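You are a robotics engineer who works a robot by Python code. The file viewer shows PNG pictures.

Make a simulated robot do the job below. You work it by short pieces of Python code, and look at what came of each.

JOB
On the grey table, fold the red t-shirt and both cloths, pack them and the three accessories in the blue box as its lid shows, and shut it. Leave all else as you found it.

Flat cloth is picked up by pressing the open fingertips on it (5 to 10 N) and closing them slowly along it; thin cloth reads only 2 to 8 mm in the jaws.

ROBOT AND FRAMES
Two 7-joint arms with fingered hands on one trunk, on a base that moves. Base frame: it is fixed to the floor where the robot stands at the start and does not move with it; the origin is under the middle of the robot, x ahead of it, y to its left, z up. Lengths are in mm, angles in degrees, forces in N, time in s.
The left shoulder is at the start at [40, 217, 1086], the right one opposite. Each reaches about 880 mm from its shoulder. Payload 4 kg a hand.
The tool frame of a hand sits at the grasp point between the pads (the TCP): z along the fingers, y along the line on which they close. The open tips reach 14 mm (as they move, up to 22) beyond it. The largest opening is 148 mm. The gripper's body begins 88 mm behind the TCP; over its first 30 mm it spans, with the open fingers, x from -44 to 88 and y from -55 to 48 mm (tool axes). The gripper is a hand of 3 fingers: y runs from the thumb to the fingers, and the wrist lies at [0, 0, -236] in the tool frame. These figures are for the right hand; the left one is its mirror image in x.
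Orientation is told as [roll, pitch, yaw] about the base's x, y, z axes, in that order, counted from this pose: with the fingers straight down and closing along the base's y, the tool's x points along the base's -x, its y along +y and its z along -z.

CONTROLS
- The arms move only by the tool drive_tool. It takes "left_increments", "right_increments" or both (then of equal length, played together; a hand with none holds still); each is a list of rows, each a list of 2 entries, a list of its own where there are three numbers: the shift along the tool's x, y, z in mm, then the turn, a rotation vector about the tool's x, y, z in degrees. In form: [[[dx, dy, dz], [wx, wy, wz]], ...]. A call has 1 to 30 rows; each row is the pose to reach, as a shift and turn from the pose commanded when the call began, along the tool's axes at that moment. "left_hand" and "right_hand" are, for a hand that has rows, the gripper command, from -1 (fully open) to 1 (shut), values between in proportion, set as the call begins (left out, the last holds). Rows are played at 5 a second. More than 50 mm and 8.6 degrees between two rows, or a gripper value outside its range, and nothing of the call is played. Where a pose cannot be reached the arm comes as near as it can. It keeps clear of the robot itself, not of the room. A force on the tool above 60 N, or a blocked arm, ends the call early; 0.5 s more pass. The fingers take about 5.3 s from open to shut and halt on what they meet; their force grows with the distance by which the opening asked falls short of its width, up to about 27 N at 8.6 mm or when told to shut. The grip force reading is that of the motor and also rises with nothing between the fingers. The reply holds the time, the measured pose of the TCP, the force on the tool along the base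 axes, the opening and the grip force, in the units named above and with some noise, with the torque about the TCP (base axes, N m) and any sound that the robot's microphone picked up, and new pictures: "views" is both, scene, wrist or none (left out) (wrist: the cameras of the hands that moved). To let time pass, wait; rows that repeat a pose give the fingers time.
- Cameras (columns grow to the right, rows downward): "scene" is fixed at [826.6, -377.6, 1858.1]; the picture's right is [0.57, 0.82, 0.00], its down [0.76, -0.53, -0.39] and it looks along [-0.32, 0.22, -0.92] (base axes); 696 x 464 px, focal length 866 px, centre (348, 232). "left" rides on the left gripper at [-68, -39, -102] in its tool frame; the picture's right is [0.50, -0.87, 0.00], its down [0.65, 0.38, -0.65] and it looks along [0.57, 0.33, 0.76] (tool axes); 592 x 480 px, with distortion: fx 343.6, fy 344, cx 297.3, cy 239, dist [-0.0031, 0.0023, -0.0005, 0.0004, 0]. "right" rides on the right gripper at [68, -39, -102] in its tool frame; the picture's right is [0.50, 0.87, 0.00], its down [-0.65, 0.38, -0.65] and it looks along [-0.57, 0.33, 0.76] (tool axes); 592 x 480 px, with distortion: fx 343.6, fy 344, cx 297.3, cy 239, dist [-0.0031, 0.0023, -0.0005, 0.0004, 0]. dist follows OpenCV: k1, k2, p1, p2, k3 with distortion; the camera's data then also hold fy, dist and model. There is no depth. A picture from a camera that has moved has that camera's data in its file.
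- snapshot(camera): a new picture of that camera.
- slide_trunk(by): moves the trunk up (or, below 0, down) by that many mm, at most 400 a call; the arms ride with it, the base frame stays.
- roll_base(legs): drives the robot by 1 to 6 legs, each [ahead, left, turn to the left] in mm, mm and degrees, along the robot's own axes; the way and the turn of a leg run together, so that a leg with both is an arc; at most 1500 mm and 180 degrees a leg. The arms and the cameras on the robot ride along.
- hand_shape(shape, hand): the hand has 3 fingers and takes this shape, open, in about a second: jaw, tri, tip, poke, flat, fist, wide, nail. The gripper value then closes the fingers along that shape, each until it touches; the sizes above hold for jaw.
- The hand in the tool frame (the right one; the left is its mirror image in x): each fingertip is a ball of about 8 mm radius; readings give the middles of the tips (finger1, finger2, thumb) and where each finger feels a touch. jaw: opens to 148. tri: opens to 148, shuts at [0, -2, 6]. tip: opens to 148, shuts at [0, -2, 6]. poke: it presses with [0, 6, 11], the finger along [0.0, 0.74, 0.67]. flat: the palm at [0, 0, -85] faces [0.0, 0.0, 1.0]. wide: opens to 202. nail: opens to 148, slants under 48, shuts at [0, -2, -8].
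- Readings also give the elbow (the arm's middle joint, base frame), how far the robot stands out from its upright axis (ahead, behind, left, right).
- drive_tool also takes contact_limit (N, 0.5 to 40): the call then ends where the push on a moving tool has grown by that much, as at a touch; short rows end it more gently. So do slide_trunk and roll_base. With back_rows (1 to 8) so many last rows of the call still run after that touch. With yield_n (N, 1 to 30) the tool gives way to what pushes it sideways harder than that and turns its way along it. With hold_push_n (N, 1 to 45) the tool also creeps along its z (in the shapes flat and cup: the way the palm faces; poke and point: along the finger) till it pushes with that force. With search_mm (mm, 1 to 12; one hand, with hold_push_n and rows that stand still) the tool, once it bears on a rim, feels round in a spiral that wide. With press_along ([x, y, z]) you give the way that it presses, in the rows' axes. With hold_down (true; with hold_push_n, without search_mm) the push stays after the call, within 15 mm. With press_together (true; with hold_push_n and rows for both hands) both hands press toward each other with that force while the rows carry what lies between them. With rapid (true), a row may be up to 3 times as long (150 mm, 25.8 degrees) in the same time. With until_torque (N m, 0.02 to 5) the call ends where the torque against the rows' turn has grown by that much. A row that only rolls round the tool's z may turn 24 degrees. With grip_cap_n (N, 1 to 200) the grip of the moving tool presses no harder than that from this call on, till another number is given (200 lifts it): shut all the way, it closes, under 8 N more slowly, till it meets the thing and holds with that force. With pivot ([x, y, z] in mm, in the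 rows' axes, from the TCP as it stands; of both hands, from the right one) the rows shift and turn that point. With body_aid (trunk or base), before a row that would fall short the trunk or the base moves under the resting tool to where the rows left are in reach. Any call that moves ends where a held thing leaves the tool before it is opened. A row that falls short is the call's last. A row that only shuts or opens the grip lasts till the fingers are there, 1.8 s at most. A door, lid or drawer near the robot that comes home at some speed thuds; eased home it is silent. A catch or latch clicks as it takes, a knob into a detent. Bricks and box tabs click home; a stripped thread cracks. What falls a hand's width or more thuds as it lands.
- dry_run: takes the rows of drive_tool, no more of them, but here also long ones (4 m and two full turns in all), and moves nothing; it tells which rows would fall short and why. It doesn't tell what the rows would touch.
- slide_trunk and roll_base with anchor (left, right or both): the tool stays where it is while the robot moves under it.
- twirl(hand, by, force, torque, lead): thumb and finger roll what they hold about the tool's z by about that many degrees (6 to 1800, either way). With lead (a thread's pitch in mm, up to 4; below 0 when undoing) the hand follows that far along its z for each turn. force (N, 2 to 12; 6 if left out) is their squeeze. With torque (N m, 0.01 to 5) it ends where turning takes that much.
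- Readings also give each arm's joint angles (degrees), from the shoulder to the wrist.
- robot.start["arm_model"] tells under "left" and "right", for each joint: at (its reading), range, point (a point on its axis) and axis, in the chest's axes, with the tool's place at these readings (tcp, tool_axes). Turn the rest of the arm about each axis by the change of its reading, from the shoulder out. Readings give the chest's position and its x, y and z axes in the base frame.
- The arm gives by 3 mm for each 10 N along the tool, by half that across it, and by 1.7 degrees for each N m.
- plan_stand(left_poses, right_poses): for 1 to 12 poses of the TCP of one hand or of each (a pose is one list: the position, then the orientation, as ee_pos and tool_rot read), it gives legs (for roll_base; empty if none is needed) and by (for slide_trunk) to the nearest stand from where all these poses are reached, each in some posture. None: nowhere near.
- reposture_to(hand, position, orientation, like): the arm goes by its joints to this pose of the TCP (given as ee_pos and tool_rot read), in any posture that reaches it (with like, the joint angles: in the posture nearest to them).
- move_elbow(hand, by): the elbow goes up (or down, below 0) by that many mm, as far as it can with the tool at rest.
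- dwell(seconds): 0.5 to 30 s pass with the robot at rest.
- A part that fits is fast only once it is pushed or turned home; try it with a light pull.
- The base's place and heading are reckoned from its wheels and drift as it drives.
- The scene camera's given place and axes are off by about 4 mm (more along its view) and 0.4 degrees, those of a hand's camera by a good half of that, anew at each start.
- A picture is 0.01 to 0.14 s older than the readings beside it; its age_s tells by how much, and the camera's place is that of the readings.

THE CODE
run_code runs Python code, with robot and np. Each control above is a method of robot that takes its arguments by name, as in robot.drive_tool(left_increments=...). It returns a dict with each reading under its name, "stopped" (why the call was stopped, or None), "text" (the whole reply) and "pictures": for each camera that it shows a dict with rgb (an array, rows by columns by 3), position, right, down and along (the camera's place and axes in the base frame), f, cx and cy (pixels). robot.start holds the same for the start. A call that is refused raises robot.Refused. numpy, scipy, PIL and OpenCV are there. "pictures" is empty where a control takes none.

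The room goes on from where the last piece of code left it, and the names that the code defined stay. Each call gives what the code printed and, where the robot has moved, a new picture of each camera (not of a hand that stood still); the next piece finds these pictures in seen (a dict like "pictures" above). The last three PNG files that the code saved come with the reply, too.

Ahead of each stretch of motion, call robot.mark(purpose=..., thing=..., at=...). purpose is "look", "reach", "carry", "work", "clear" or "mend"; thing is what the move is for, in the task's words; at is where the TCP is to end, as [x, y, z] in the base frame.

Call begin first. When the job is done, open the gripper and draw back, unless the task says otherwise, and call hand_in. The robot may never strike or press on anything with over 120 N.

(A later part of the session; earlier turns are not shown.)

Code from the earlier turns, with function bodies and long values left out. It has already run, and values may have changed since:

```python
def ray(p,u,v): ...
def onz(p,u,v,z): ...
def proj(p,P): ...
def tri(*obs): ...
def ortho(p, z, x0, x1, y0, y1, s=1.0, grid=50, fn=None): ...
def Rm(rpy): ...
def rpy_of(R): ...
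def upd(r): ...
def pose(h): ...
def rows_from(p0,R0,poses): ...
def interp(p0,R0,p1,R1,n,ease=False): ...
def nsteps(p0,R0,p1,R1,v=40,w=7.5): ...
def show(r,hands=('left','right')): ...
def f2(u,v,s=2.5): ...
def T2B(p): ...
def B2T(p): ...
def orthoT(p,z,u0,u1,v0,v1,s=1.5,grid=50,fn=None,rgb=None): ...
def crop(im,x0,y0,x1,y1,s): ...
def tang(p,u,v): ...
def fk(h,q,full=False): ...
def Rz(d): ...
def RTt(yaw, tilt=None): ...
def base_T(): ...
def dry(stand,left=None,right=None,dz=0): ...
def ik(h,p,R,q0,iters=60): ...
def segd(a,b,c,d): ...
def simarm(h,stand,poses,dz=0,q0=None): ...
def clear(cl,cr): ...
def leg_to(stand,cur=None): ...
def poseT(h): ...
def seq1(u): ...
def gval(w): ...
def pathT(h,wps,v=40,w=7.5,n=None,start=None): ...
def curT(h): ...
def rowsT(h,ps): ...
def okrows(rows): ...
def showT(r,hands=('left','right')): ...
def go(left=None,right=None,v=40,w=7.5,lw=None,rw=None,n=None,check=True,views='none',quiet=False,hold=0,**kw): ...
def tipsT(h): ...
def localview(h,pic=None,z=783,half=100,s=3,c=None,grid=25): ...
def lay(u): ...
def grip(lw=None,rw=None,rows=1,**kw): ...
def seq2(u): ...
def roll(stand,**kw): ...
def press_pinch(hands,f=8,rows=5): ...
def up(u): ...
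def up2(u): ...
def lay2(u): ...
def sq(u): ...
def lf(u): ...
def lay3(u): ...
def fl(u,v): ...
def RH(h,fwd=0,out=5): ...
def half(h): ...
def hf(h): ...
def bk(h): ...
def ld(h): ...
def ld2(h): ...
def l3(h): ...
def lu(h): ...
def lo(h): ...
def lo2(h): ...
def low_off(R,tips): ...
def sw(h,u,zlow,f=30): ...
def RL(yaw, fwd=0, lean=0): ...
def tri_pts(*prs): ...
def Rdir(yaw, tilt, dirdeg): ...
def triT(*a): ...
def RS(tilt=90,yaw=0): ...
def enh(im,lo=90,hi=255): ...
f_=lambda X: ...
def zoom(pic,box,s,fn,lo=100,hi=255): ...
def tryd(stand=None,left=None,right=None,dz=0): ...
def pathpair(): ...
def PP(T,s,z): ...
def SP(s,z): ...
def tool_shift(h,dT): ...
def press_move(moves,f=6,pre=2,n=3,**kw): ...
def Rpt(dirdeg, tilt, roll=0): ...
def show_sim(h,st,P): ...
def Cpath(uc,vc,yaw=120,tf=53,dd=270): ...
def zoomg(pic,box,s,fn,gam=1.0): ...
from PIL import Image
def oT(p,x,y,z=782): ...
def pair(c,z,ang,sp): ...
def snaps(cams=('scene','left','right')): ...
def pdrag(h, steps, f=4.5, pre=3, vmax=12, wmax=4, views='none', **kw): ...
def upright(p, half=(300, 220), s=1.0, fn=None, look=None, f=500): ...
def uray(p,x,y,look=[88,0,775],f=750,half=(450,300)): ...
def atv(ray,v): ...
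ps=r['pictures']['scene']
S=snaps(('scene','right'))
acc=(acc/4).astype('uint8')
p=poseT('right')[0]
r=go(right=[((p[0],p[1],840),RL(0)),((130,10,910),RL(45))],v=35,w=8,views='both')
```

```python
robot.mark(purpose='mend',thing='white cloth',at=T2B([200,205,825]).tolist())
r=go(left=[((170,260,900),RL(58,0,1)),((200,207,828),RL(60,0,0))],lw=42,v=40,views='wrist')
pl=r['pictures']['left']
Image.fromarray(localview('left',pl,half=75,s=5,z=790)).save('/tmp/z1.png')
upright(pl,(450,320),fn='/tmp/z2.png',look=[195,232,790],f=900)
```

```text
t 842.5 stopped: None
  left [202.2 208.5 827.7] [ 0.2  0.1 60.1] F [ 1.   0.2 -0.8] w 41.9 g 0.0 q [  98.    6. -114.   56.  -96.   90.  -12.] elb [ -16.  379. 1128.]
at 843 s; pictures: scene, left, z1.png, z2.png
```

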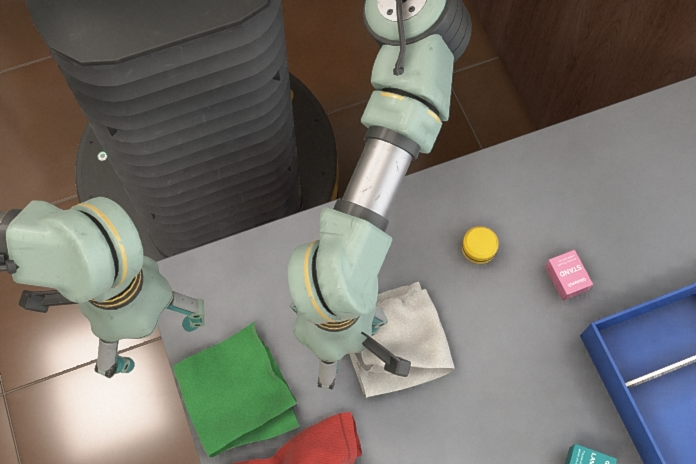

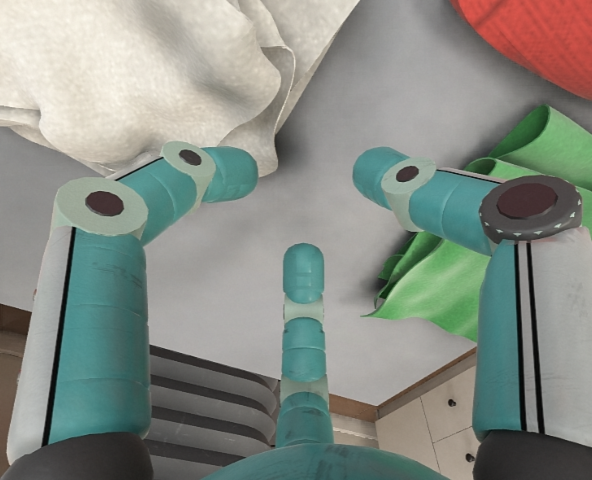

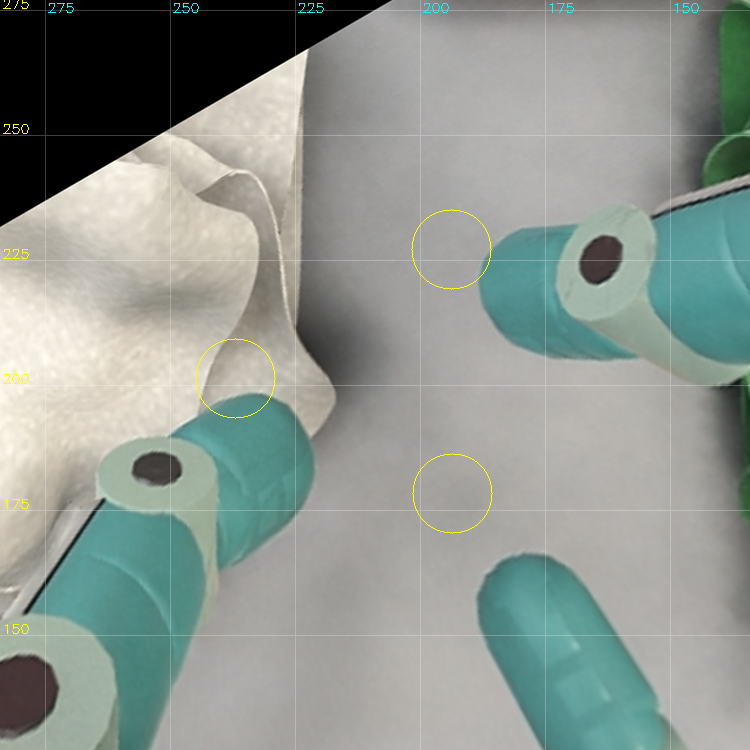

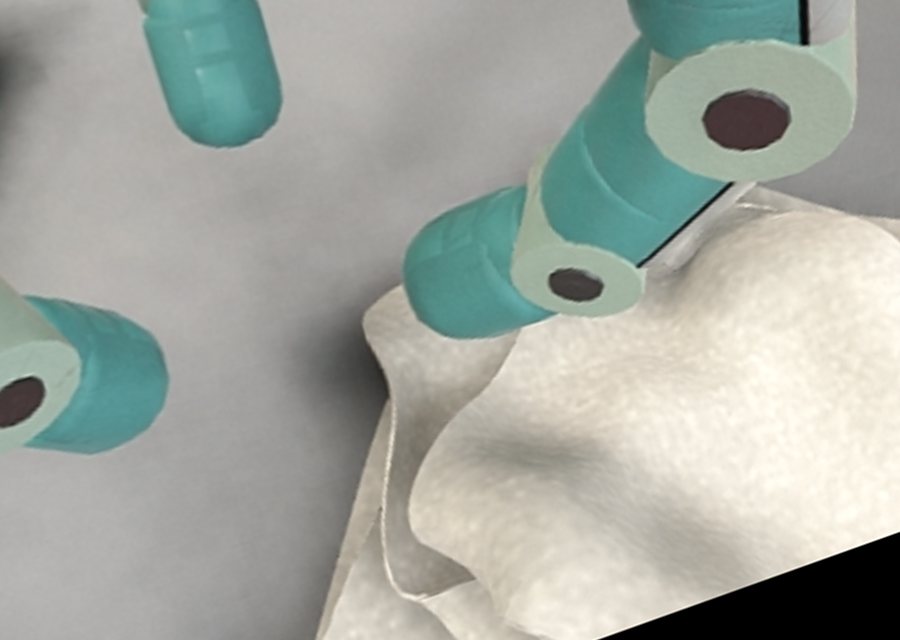

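```python
r=go(left=[((197,202,802),RL(60,0,1))],v=15,quiet=True)
print(tipsT('left'))
r=press_pinch(['left'],f=7,rows=4)
p=poseT('left')[0]
r=go(left=[((p[0],p[1]+15,845),RL(60,0,1))],v=15,views='both')
zoom(r['pictures']['scene'],(280,230,520,430),3.5,'/tmp/z1.png',0)
```

```text
[array([198.1, 232. , 795.3]), array([175. , 188.7, 796. ]), array([223.7, 188.9, 795.9])]
t 844.9 stopped: None
  left [199.5 204.2 795.4] [-0.4  0.3 60.2] F [-0.3  2.1  9.1] w 42.4 g 0.1 q [  94.    6. -114.   56.  -97.   86.   -9.] elb [ -15.  377. 1107.]
t 848.3 stopped: None
  left [199.  202.6 797.5] [-0.5  0.9 60.2] F [-1.3  0.3  5.6] w 0.0 g 27.1 q [  94.    6. -114.   56.  -97.   86.  -10.] elb [ -15.  378. 1108.]
[[[-4.7, 3.8, 6.8], [5.4, 3.9, 7.3], [-0.2, -3.7, 7.4]]]
t 849.7 stopped: None
  left [199.2 218.3 842.1] [-0.5  0.8 60.2] F [ 0.7  0.1 -0.8] w 0.0 g 2.8 q [  99.    8. -114.   59.  -96.   90.  -11.] elb [ -19.  394. 1139.]
at 850 s; pictures: scene, left, z1.png
```

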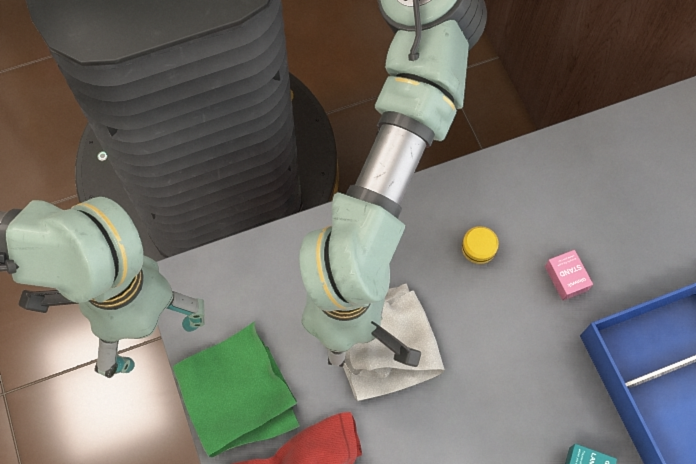

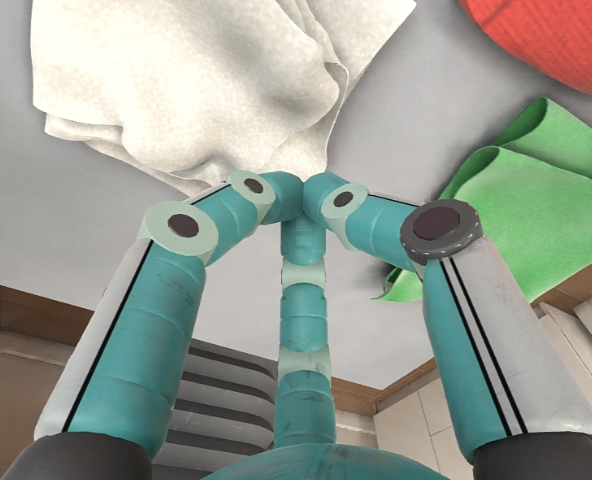

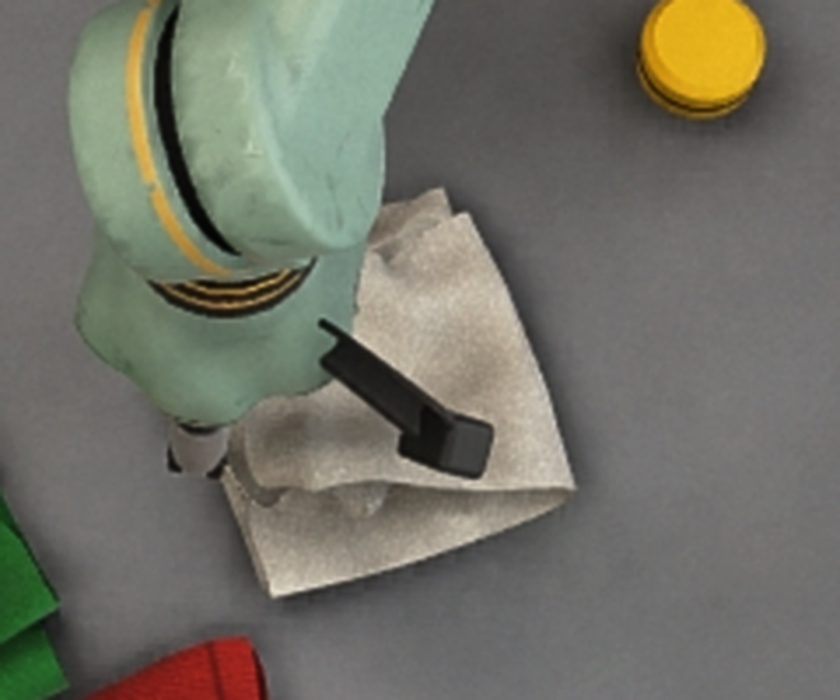

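```python
r=go(left=[((185,235,870),RL(45,0,1))],lw=44,v=25,hold=4,views='both')
pl=r['pictures']['left']
Image.fromarray(localview('left',pl,half=90,s=5,z=795,c=(200,250))).save('/tmp/z1.png')
S=snaps(('right',))
upright(S['right'],(450,300),fn='/tmp/z2.png',look=[200,255,795],f=1400)
```

```text
t 851.3 stopped: None
  left [184.9 236.  866.9] [-0.3  0.7 45. ] F [ 0.2  0.3 -0.9] w 44.0 g 0.0 q [ 103.   12. -114.   66.  -96.   90.  -25.] elb [ -26.  419. 1161.]
at 851 s; pictures: scene, left, z1.png, z2.png
```

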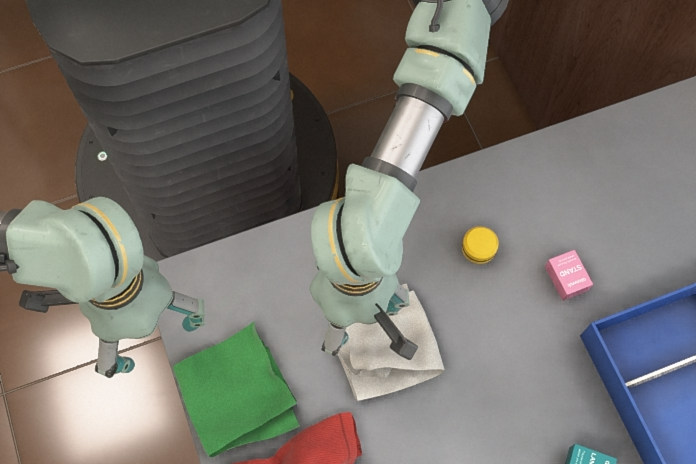

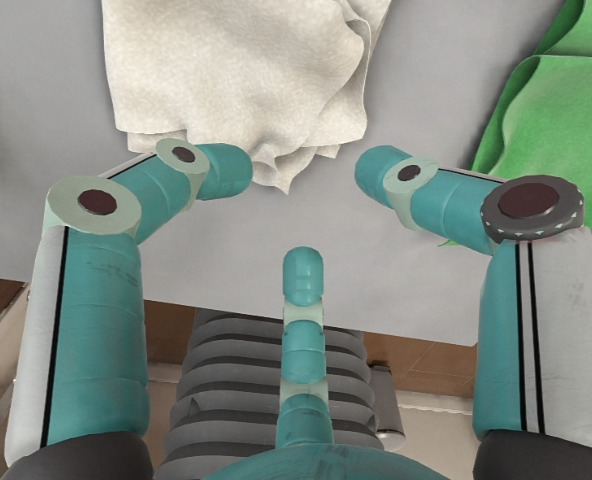

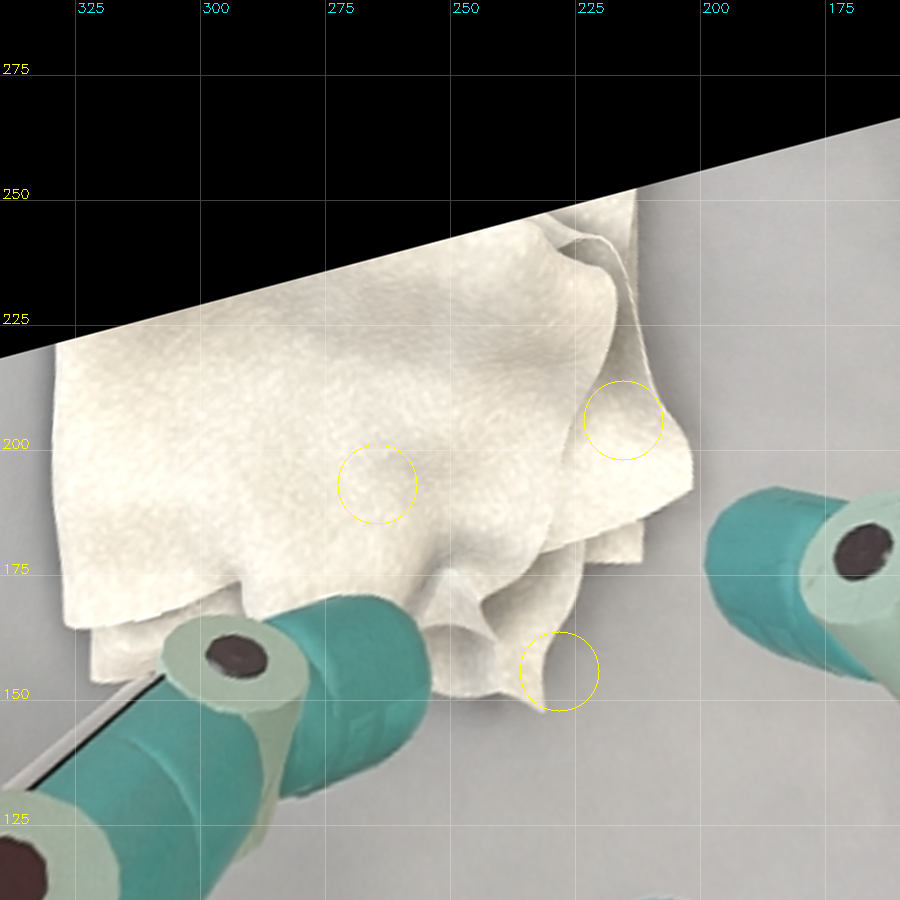

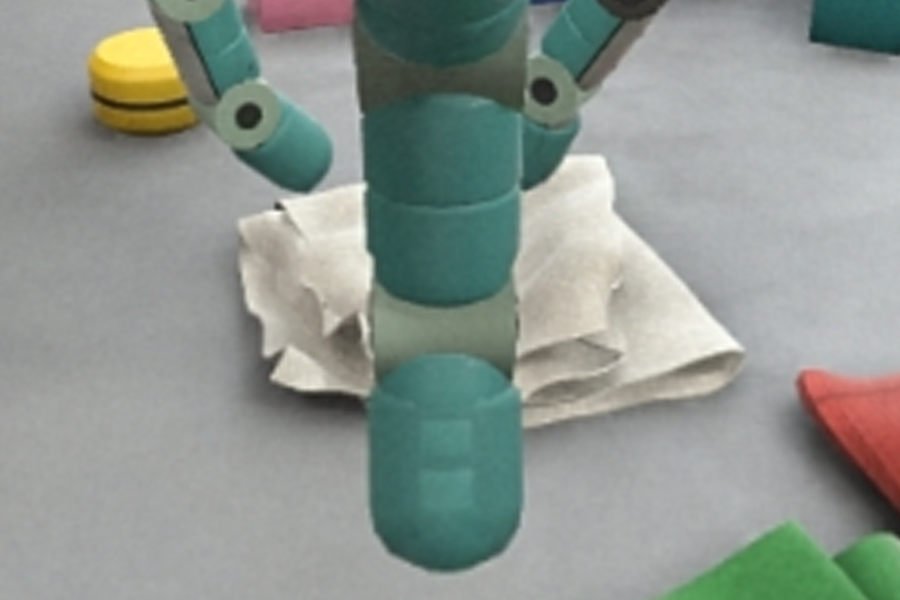

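```python
r=go(left=[((200,242,830),RL(15,0,0)),((200,242,804),RL(0,0,0))],v=18,quiet=True)
print(tipsT('left'))
r=press_pinch(['left'],f=7,rows=4)
p=poseT('left')[0]
r=go(left=[((p[0],p[1]+18,845),RL(0,0,0))],v=15,views='both')
zoom(r['pictures']['scene'],(280,230,520,430),3.5,'/tmp/z1.png',0)
S=snaps(('right',))
upright(S['right'],(450,300),fn='/tmp/z2.png',look=[200,255,805],f=1400)
```

```text
[array([226.3, 257.3, 794.7]), array([174.2, 258. , 794.1]), array([200.5, 213.4, 794.9])]
t 854.3 stopped: None
  left [200.  243.4 796.8] [ 0.3 -0.1  0. ] F [-0.7  0.4  8.5] w 44.6 g 0.0 q [  96.   10. -116.   59.  -96.   85.  -71.] elb [ -18.  406. 1115.]
t 857.0 stopped: None
  left [200.2 242.3 796.8] [ 0.1 -0.2 -0.1] F [-0.  -0.8  6.2] w 5.7 g 26.4 q [  96.   10. -116.   60.  -96.   85.  -71.] elb [ -18.  406. 1115.]
[[[-8.0, 6.5, 4.7], [11.0, 4.7, 3.5], [-0.1, -5.2, 4.8]]]
t 858.3 stopped: None
  left [200.3 261.2 841.6] [ 0.2  0.1 -0. ] F [ 0.6 -0.1 -0.6] w 5.4 g 27.2 q [ 101.   13. -116.   62.  -95.   88.  -74.] elb [ -24.  422. 1146.]
at 858 s; pictures: scene, left, z1.png, z2.png
```

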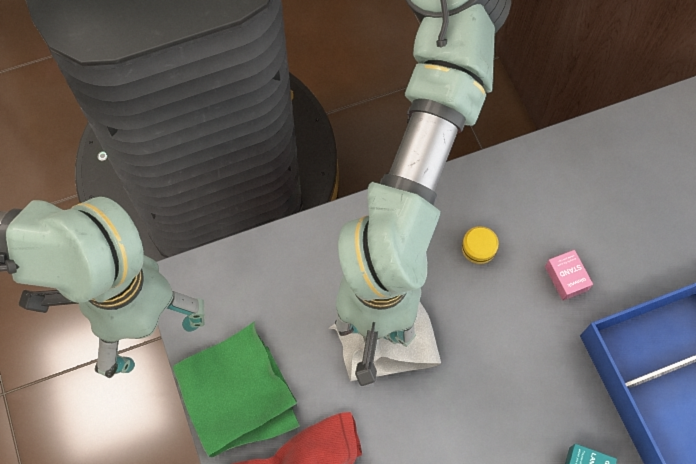

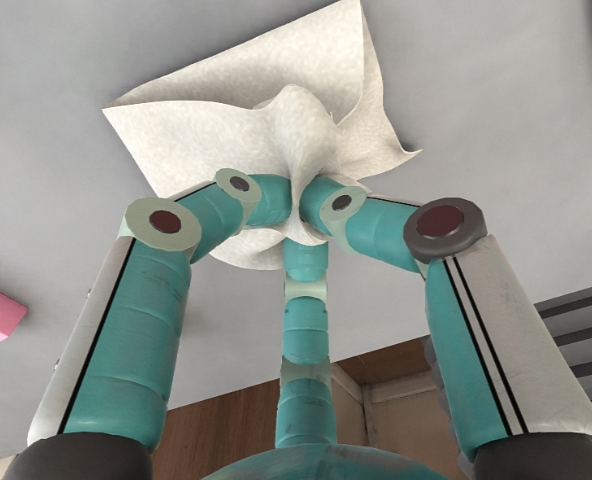

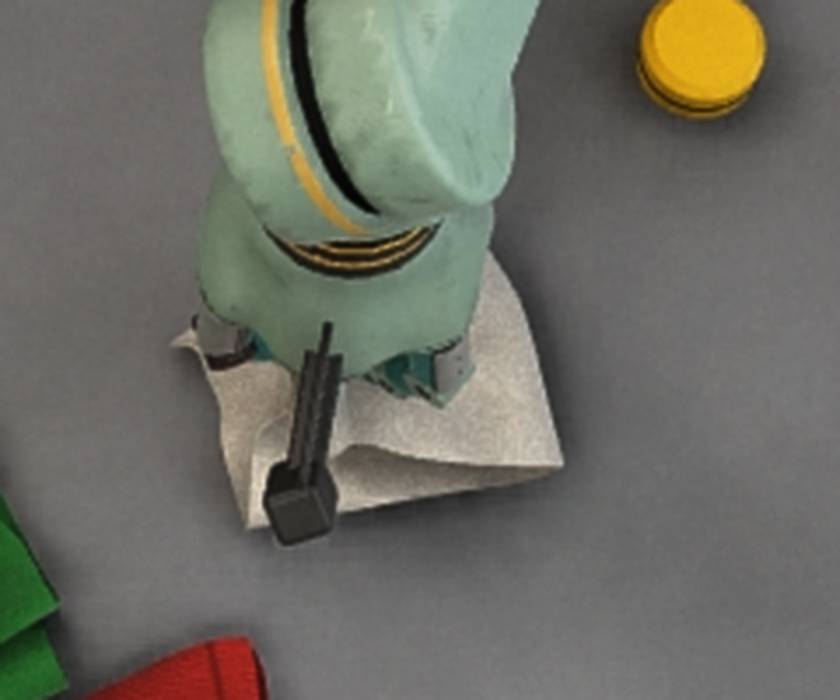

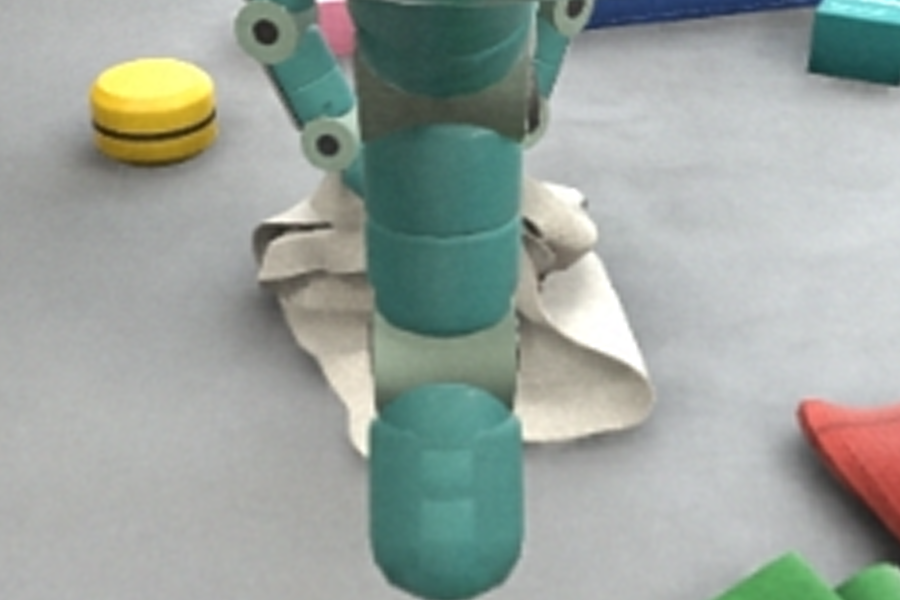

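```python
r=go(left=[((200,250,808),RL(0,0,0))],v=15,quiet=True)
grip(44,None,rows=2)
r=go(left=[((195,255,870),RL(20,0,0))],v=25,views='both')
pl=r['pictures']['left']
Image.fromarray(localview('left',pl,half=90,s=5,z=795,c=(200,260))).save('/tmp/z1.png')
upright(pl,(450,320),fn='/tmp/z2.png',look=[200,255,795],f=900)
```

```text
t 860.7 stopped: None
  left [199.5 251.4 804.5] [ 0.2  0.1 -0. ] F [-0.1  0.3 -0.2] w 43.5 g 0.0 q [  97.   11. -116.   61.  -96.   85.  -71.] elb [ -20.  414. 1121.]
t 861.8 stopped: None
  left [195.  255.9 866.5] [ 0.2  0.  20. ] F [ 0.8  0.2 -0.8] w 43.5 g 0.0 q [ 103.   13. -116.   64.  -95.   91.  -53.] elb [ -27.  423. 1161.]
at 862 s; pictures: scene, left, z1.png, z2.png
```

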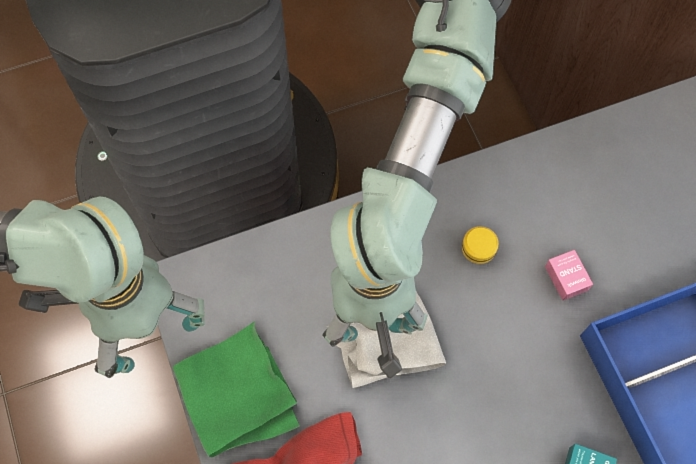

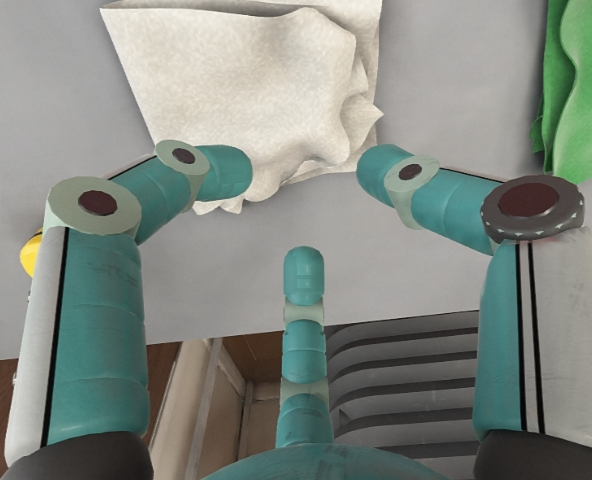

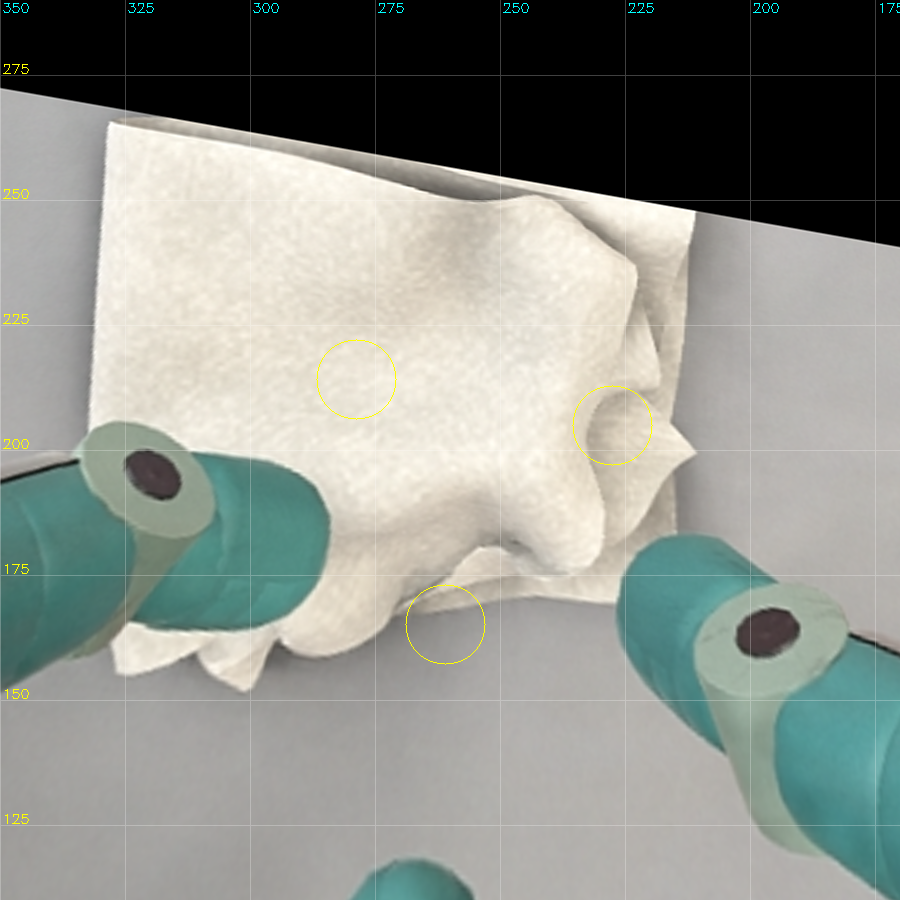

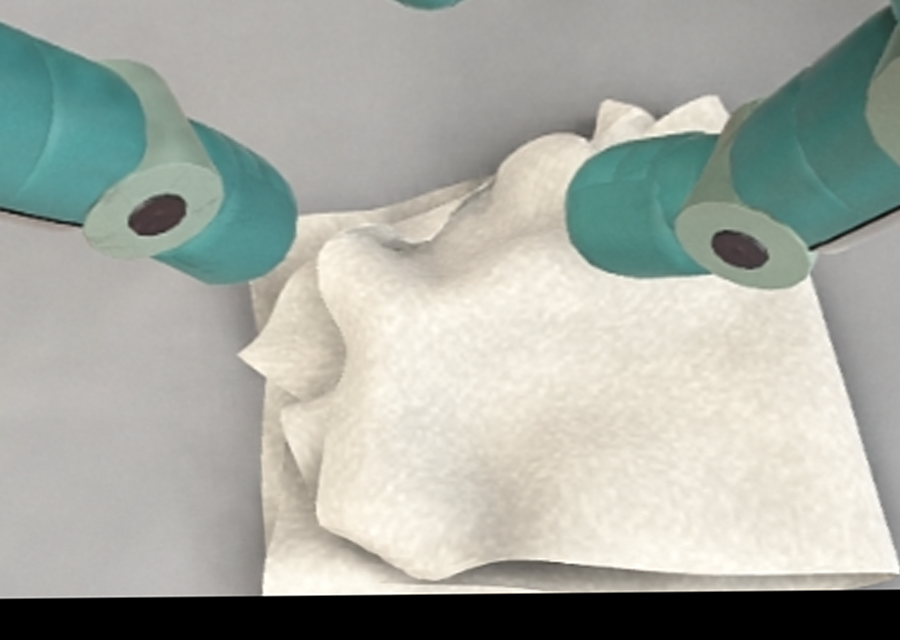

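```python
r=go(left=[((214,265,835),RL(55,0,0)),((214,265,806),RL(60,0,0))],v=18,lw=42,quiet=True)
print(tipsT('left'))
r=press_pinch(['left'],f=6,rows=4)
p=poseT('left')[0]
r=go(left=[((p[0],p[1]+15,835),RL(60)),((p[0],p[1]+60,870),RL(60))],v=15,views='both')
zoom(r['pictures']['scene'],(280,230,520,430),3.5,'/tmp/z1.png',0)
S=snaps(('right',))
upright(S['right'],(450,300),fn='/tmp/z2.png',look=[200,275,815],f=1400)
```

```text
[array([213.5, 295.9, 797.3]), array([188.1, 252.5, 796.7]), array([238.9, 251.9, 796.4])]
t 865.2 stopped: None
  left [213.5 265.7 797.3] [ 0.4  0.2 59.9] F [-0.5 -0.3  6. ] w 44.0 g 0.0 q [  95.   11. -116.   54.  -97.   87.  -17.] elb [ -18.  409. 1108.]
t 867.8 stopped: None
  left [214.7 265.8 797.7] [ 0.3 -0.  59.9] F [ 2.4 -0.1  6.7] w 7.6 g 27.0 q [  95.   11. -116.   54.  -97.   87.  -17.] elb [ -18.  409. 1109.]
[[[-6.8, 5.9, 4.8], [12.3, 7.4, 4.2], [0.5, -6.9, 5.0]]]
t 869.9 stopped: None
  left [213.3 326.3 867.1] [ 0.   0.  60.4] F [ 0.4  0.2 -1.2] w 7.3 g 26.9 q [ 102.   19. -116.   60.  -96.   92.  -23.] elb [ -34.  458. 1156.]
at 870 s; pictures: scene, left, z1.png, z2.png
```

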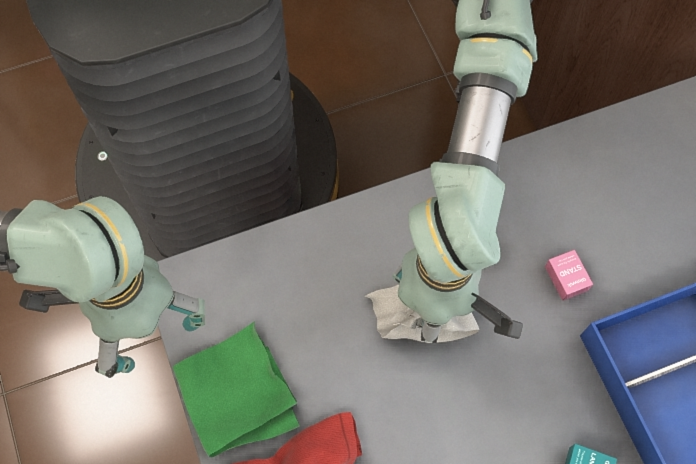

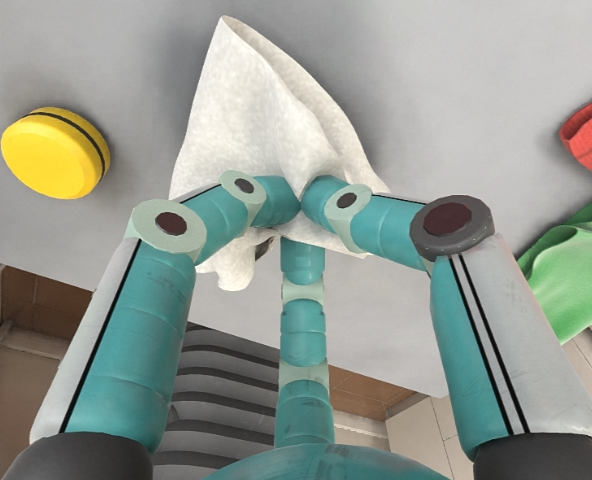

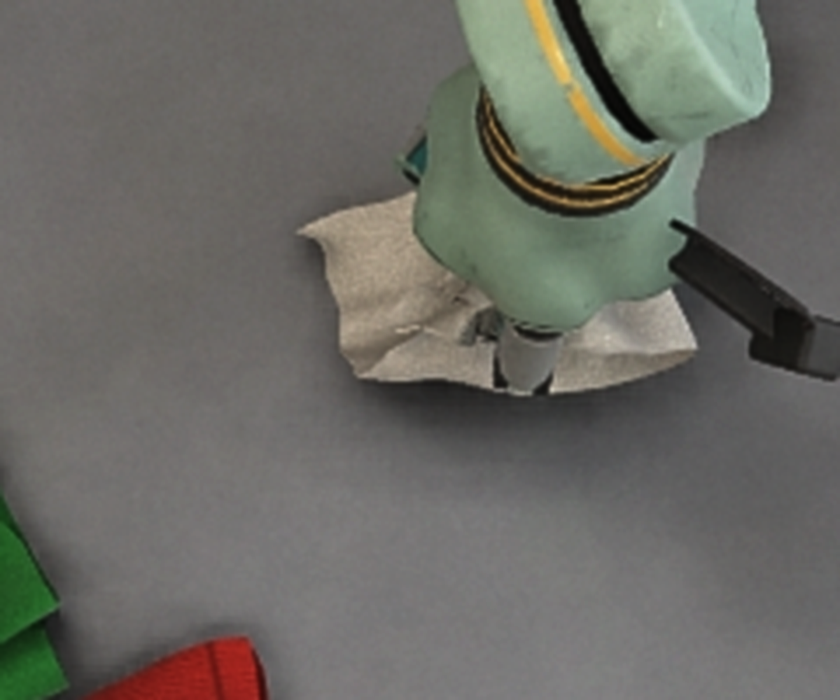

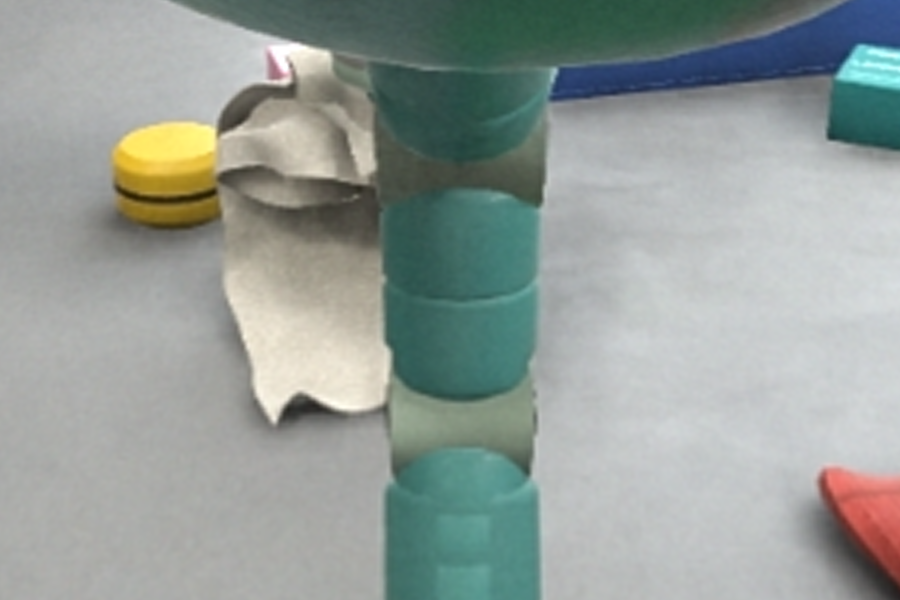

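```python
r=go(left=[((245,345,845),RL(60)),((262,355,814),RL(60))],v=18,quiet=True)
grip(44,None,rows=2)
r=go(left=[((255,350,865),RL(50)),((200,300,865),RL(25))],v=30,views='both')
pl=r['pictures']['left']
Image.fromarray(localview('left',pl,half=90,s=5,z=783,c=(215,310))).save('/tmp/z1.png')
```

```text
t 873.1 stopped: None
  left [263.2 356.  810.9] [ 0.   0.  60.4] F [ 0.1 -0.1 -0.7] w 44.8 g 0.0 q [  92.    9. -117.   27.  -93.   95.  -44.] elb [ -17.  397. 1089.]
t 874.9 stopped: None
  left [198.8 300.7 862.4] [ 0.1  0.  25.1] F [ 1.8  0.3 -0.9] w 44.8 g 0.0 q [ 103.   18. -116.   65.  -96.   91.  -52.] elb [ -33.  455. 1158.]
at 875 s; pictures: scene, left, z1.png
```

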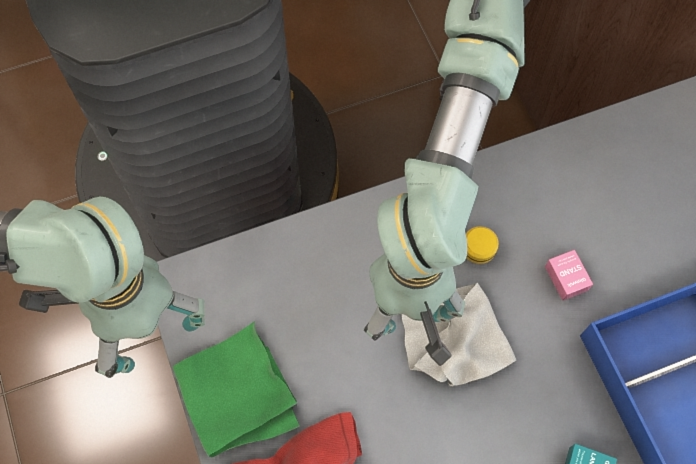

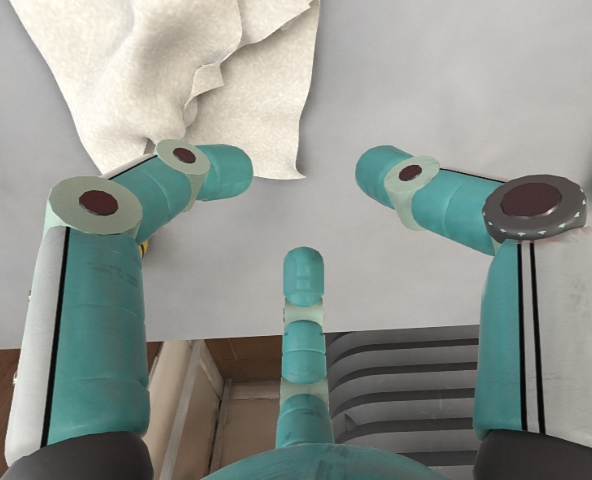

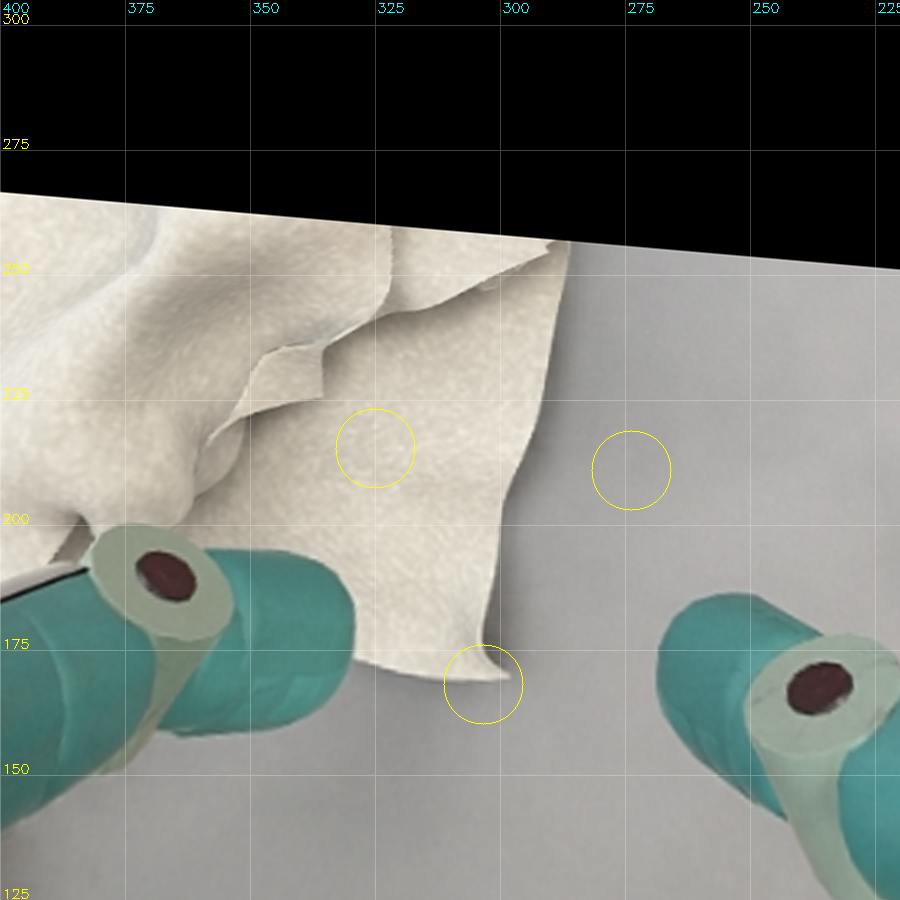

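```python
r=go(left=[((186,311,825),RL(8)),((184,310,801),RL(6))],v=20,lw=42,quiet=True)
print(tipsT('left'))
r=press_pinch(['left'],f=7,rows=4)
p=poseT('left')[0]
r=go(left=[((p[0]-5,p[1]-5,850),RL(6))],v=18,views='both')
print(tipsT('left'))
```

```text
[array([204.9, 326.7, 790.7]), array([157.3, 323.1, 790.9]), array([185. , 281.2, 792.2])]
t 877.4 stopped: None
  left [183.  310.6 795.2] [ 0.  -0.3  6.2] F [0.2 1.1 7.6] w 42.4 g 0.1 q [  97.   21. -117.   70.  -99.   82.  -64.] elb [ -34.  472. 1122.]
t 880.5 stopped: None
  left [182.5 310.6 792.4] [0.1 0.1 6.1] F [ 0.9  0.6 -0.6] w 0.0 g 27.0 q [  97.   21. -117.   70.  -99.   83.  -64.] elb [ -33.  471. 1121.]
[[[-3.3, -13.1, -0.7], [-19.1, 8.6, -6.4], [0.6, 13.0, -3.4]]]
t 882.1 stopped: None
  left [177.4 305.4 849.6] [0.1 0.1 6.2] F [ 0.3  0.5 -1.1] w 0.0 g 3.5 q [ 103.   21. -116.   73.  -97.   88.  -65.] elb [ -40.  475. 1158.]
[array([188.3, 295.8, 844.8]), array([190. , 312.7, 851.4]), array([177.4, 307.8, 846.3])]
at 882 s; pictures: scene, left
```

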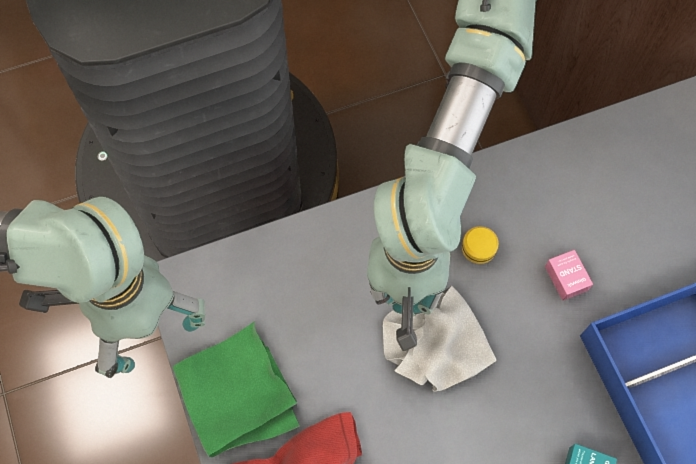

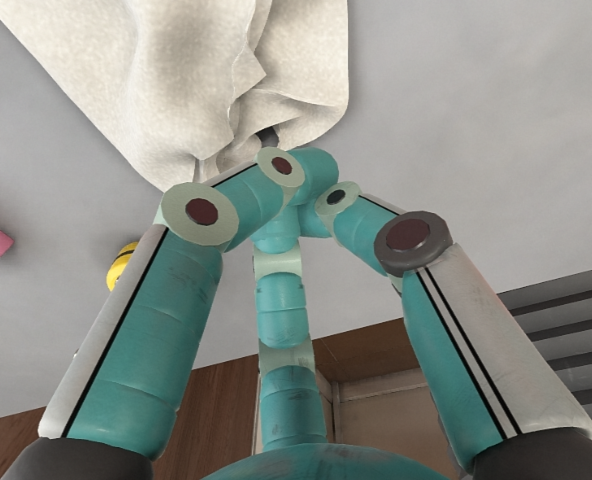

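```python
r=go(left=[((180,300,865),RL(20))],lw=44,v=18,hold=7,views='both')
pl=r['pictures']['left']
Image.fromarray(localview('left',pl,half=90,s=5,z=785,c=(205,305))).save('/tmp/z1.png')
S=snaps(('right',))
upright(S['right'],(450,300),fn='/tmp/z2.png',look=[205,320,795],f=1600)
```

```text
t 885.3 stopped: None
  left [180.3 300.4 865.3] [ 0.  -0.1 20.1] F [0.5 0.7 0.1] w 43.2 g 0.0 q [ 104.   21. -116.   72.  -97.   89.  -52.] elb [ -40.  471. 1165.]
at 885 s; pictures: scene, left, z1.png, z2.png
```

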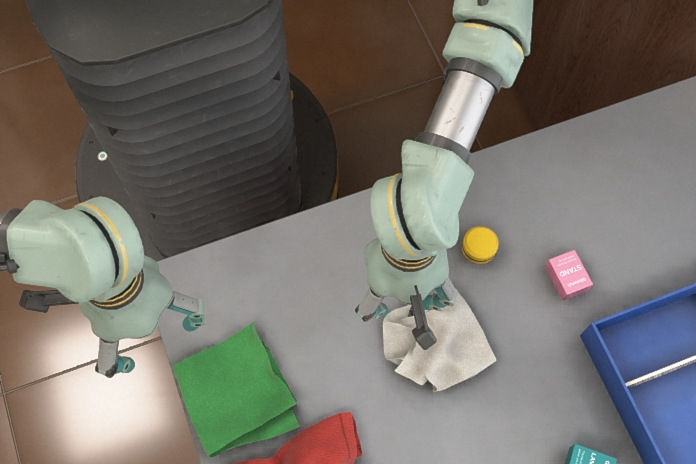

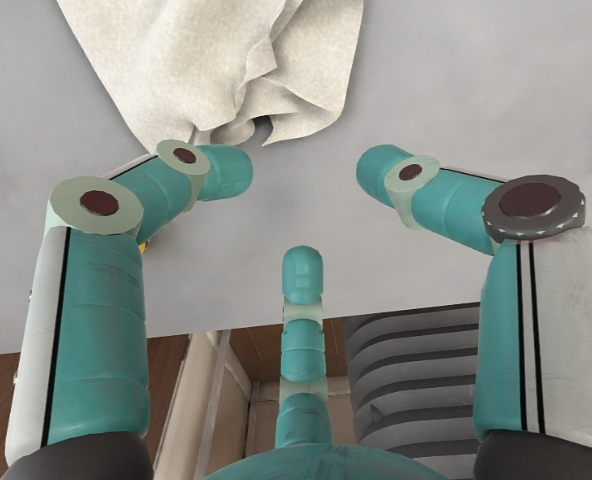

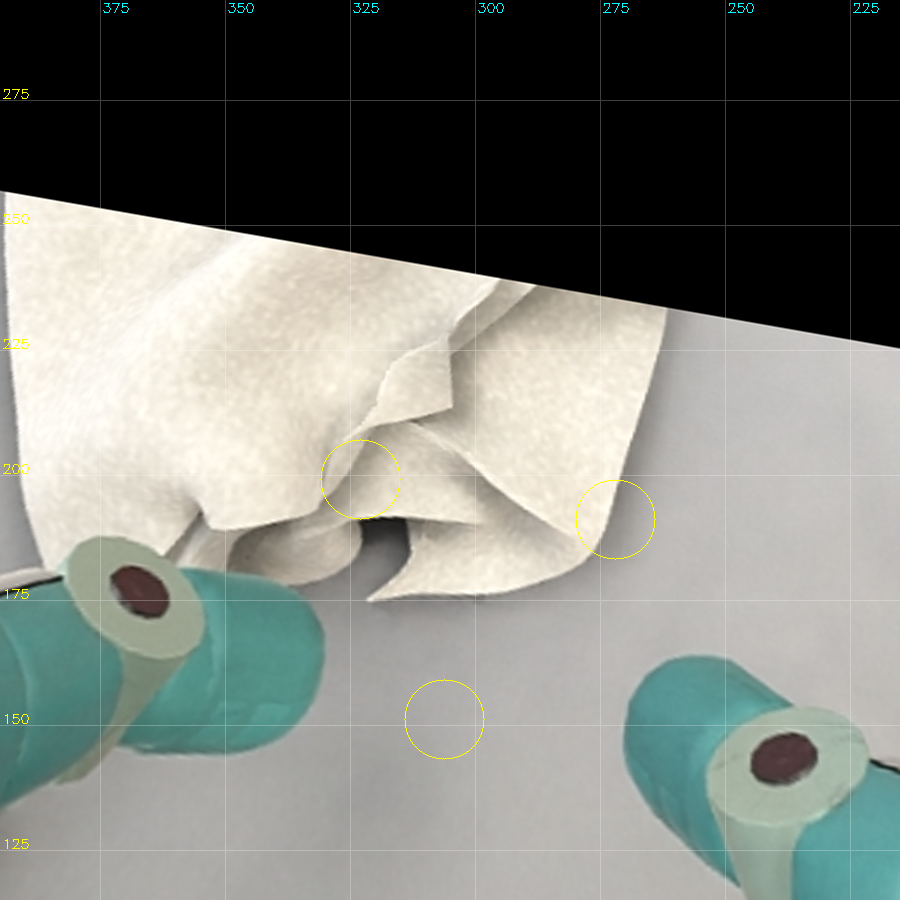

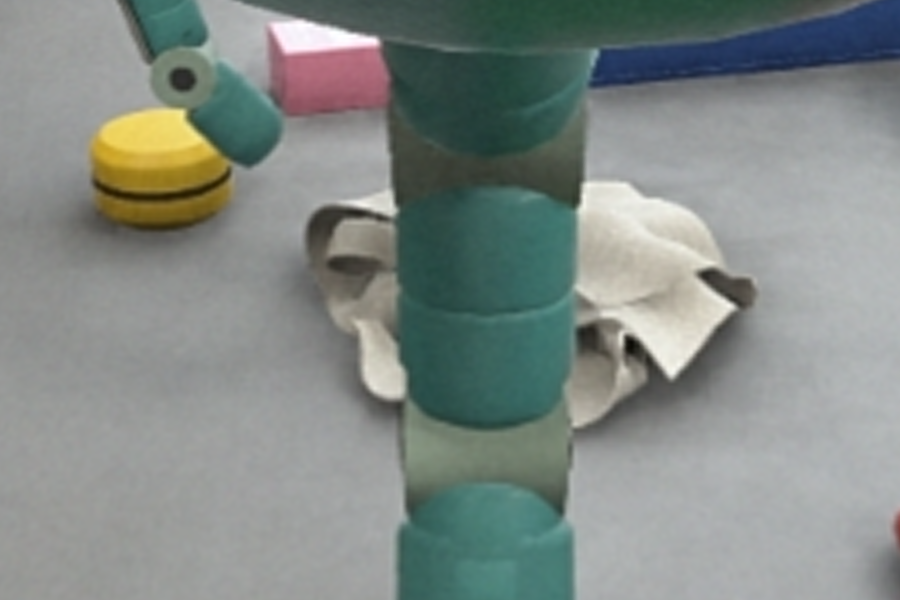

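```python
r=go(left=[((184,292,830),RL(80,0,1)),((184,291,802),RL(88,0,1))],v=20,lw=42,quiet=True)
print(tipsT('left'))
r=press_pinch(['left'],f=6,rows=4)
p=poseT('left')[0]
r=go(left=[((p[0]-5,p[1]-5,850),RL(88,0,1))],v=18,views='both')
print(tipsT('left'))
```

```text
[array([170.7, 316.3, 795.4]), array([167.4, 266.5, 797. ]), array([212.1, 290.7, 795.7])]
t 889.3 stopped: None
  left [184.1 290.8 795.6] [-0.3  1.  88.2] F [0.6 1.7 6.9] w 41.6 g 0.0 q [  95.   20. -113.   69. -102.   85.   19.] elb [ -30.  464. 1113.]
t 892.1 stopped: None
  left [185.  291.  796.5] [-0.3  1.  88.2] F [1.6 1.4 5. ] w 0.0 g 26.5 q [  95.   20. -113.   69. -102.   85.   19.] elb [ -30.  464. 1113.]
[[[-9.1, 7.1, 6.7], [5.5, 5.5, 7.2], [-0.5, -6.7, 7.5]]]
t 893.4 stopped: None
  left [179.4 285.9 847.5] [-0.1  1.1 88.2] F [ 0.6 -0.1 -0.9] w 0.0 g 26.6 q [ 101.   20. -112.   72. -100.   89.   18.] elb [ -35.  467. 1146.]
[array([172.6, 295.1, 840.6]), array([175.1, 280. , 840.4]), array([186.1, 286.1, 840. ])]
at 893 s; pictures: scene, left
```

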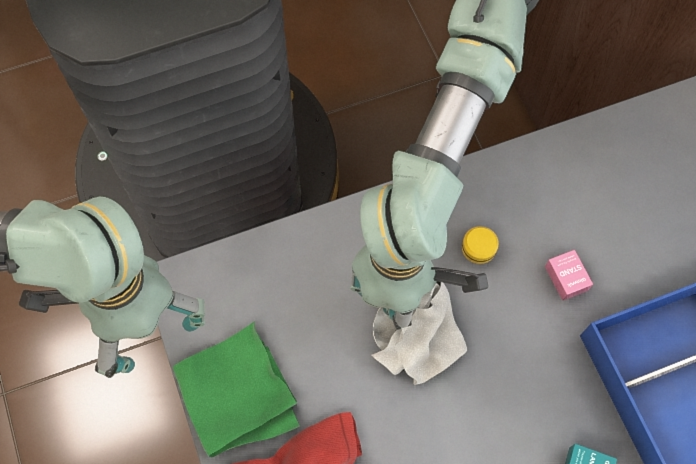

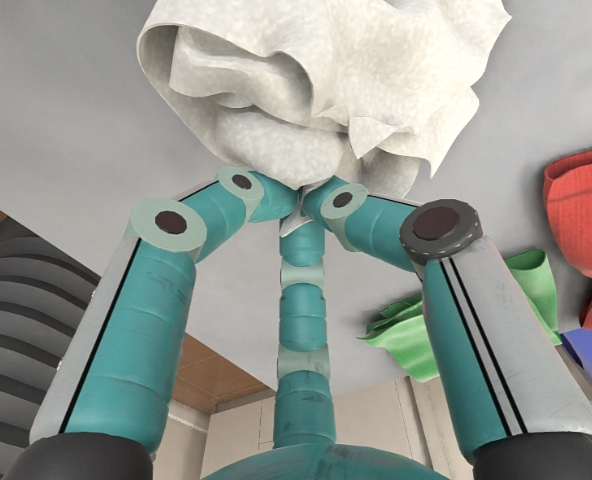

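```python
r=go(left=[((165,275,950),RL(80,0,1)),((120,265,1070),RL(65,0,1)),((85,260,1150),RL(50,0,1))],v=30,hold=4,views='both')
zoom(r['pictures']['scene'],(150,0,500,330),2.6,'/tmp/z1.png',0)
S=snaps(('right',)); Image.fromarray(S['right']['rgb']).save('/tmp/s_right.png')
```

```text
t 897.0 stopped: None
  left [  84.9  260.7 1148.4] [-0.3  0.9 49.9] F [ 0.6 -1.2 -0.6] w 0.0 g 26.8 q [ 134.   18. -111.   73.  -90.  120.  -33.] elb [-118.  454. 1330.]
at 897 s; pictures: scene, left, z1.png, s_right.png
```

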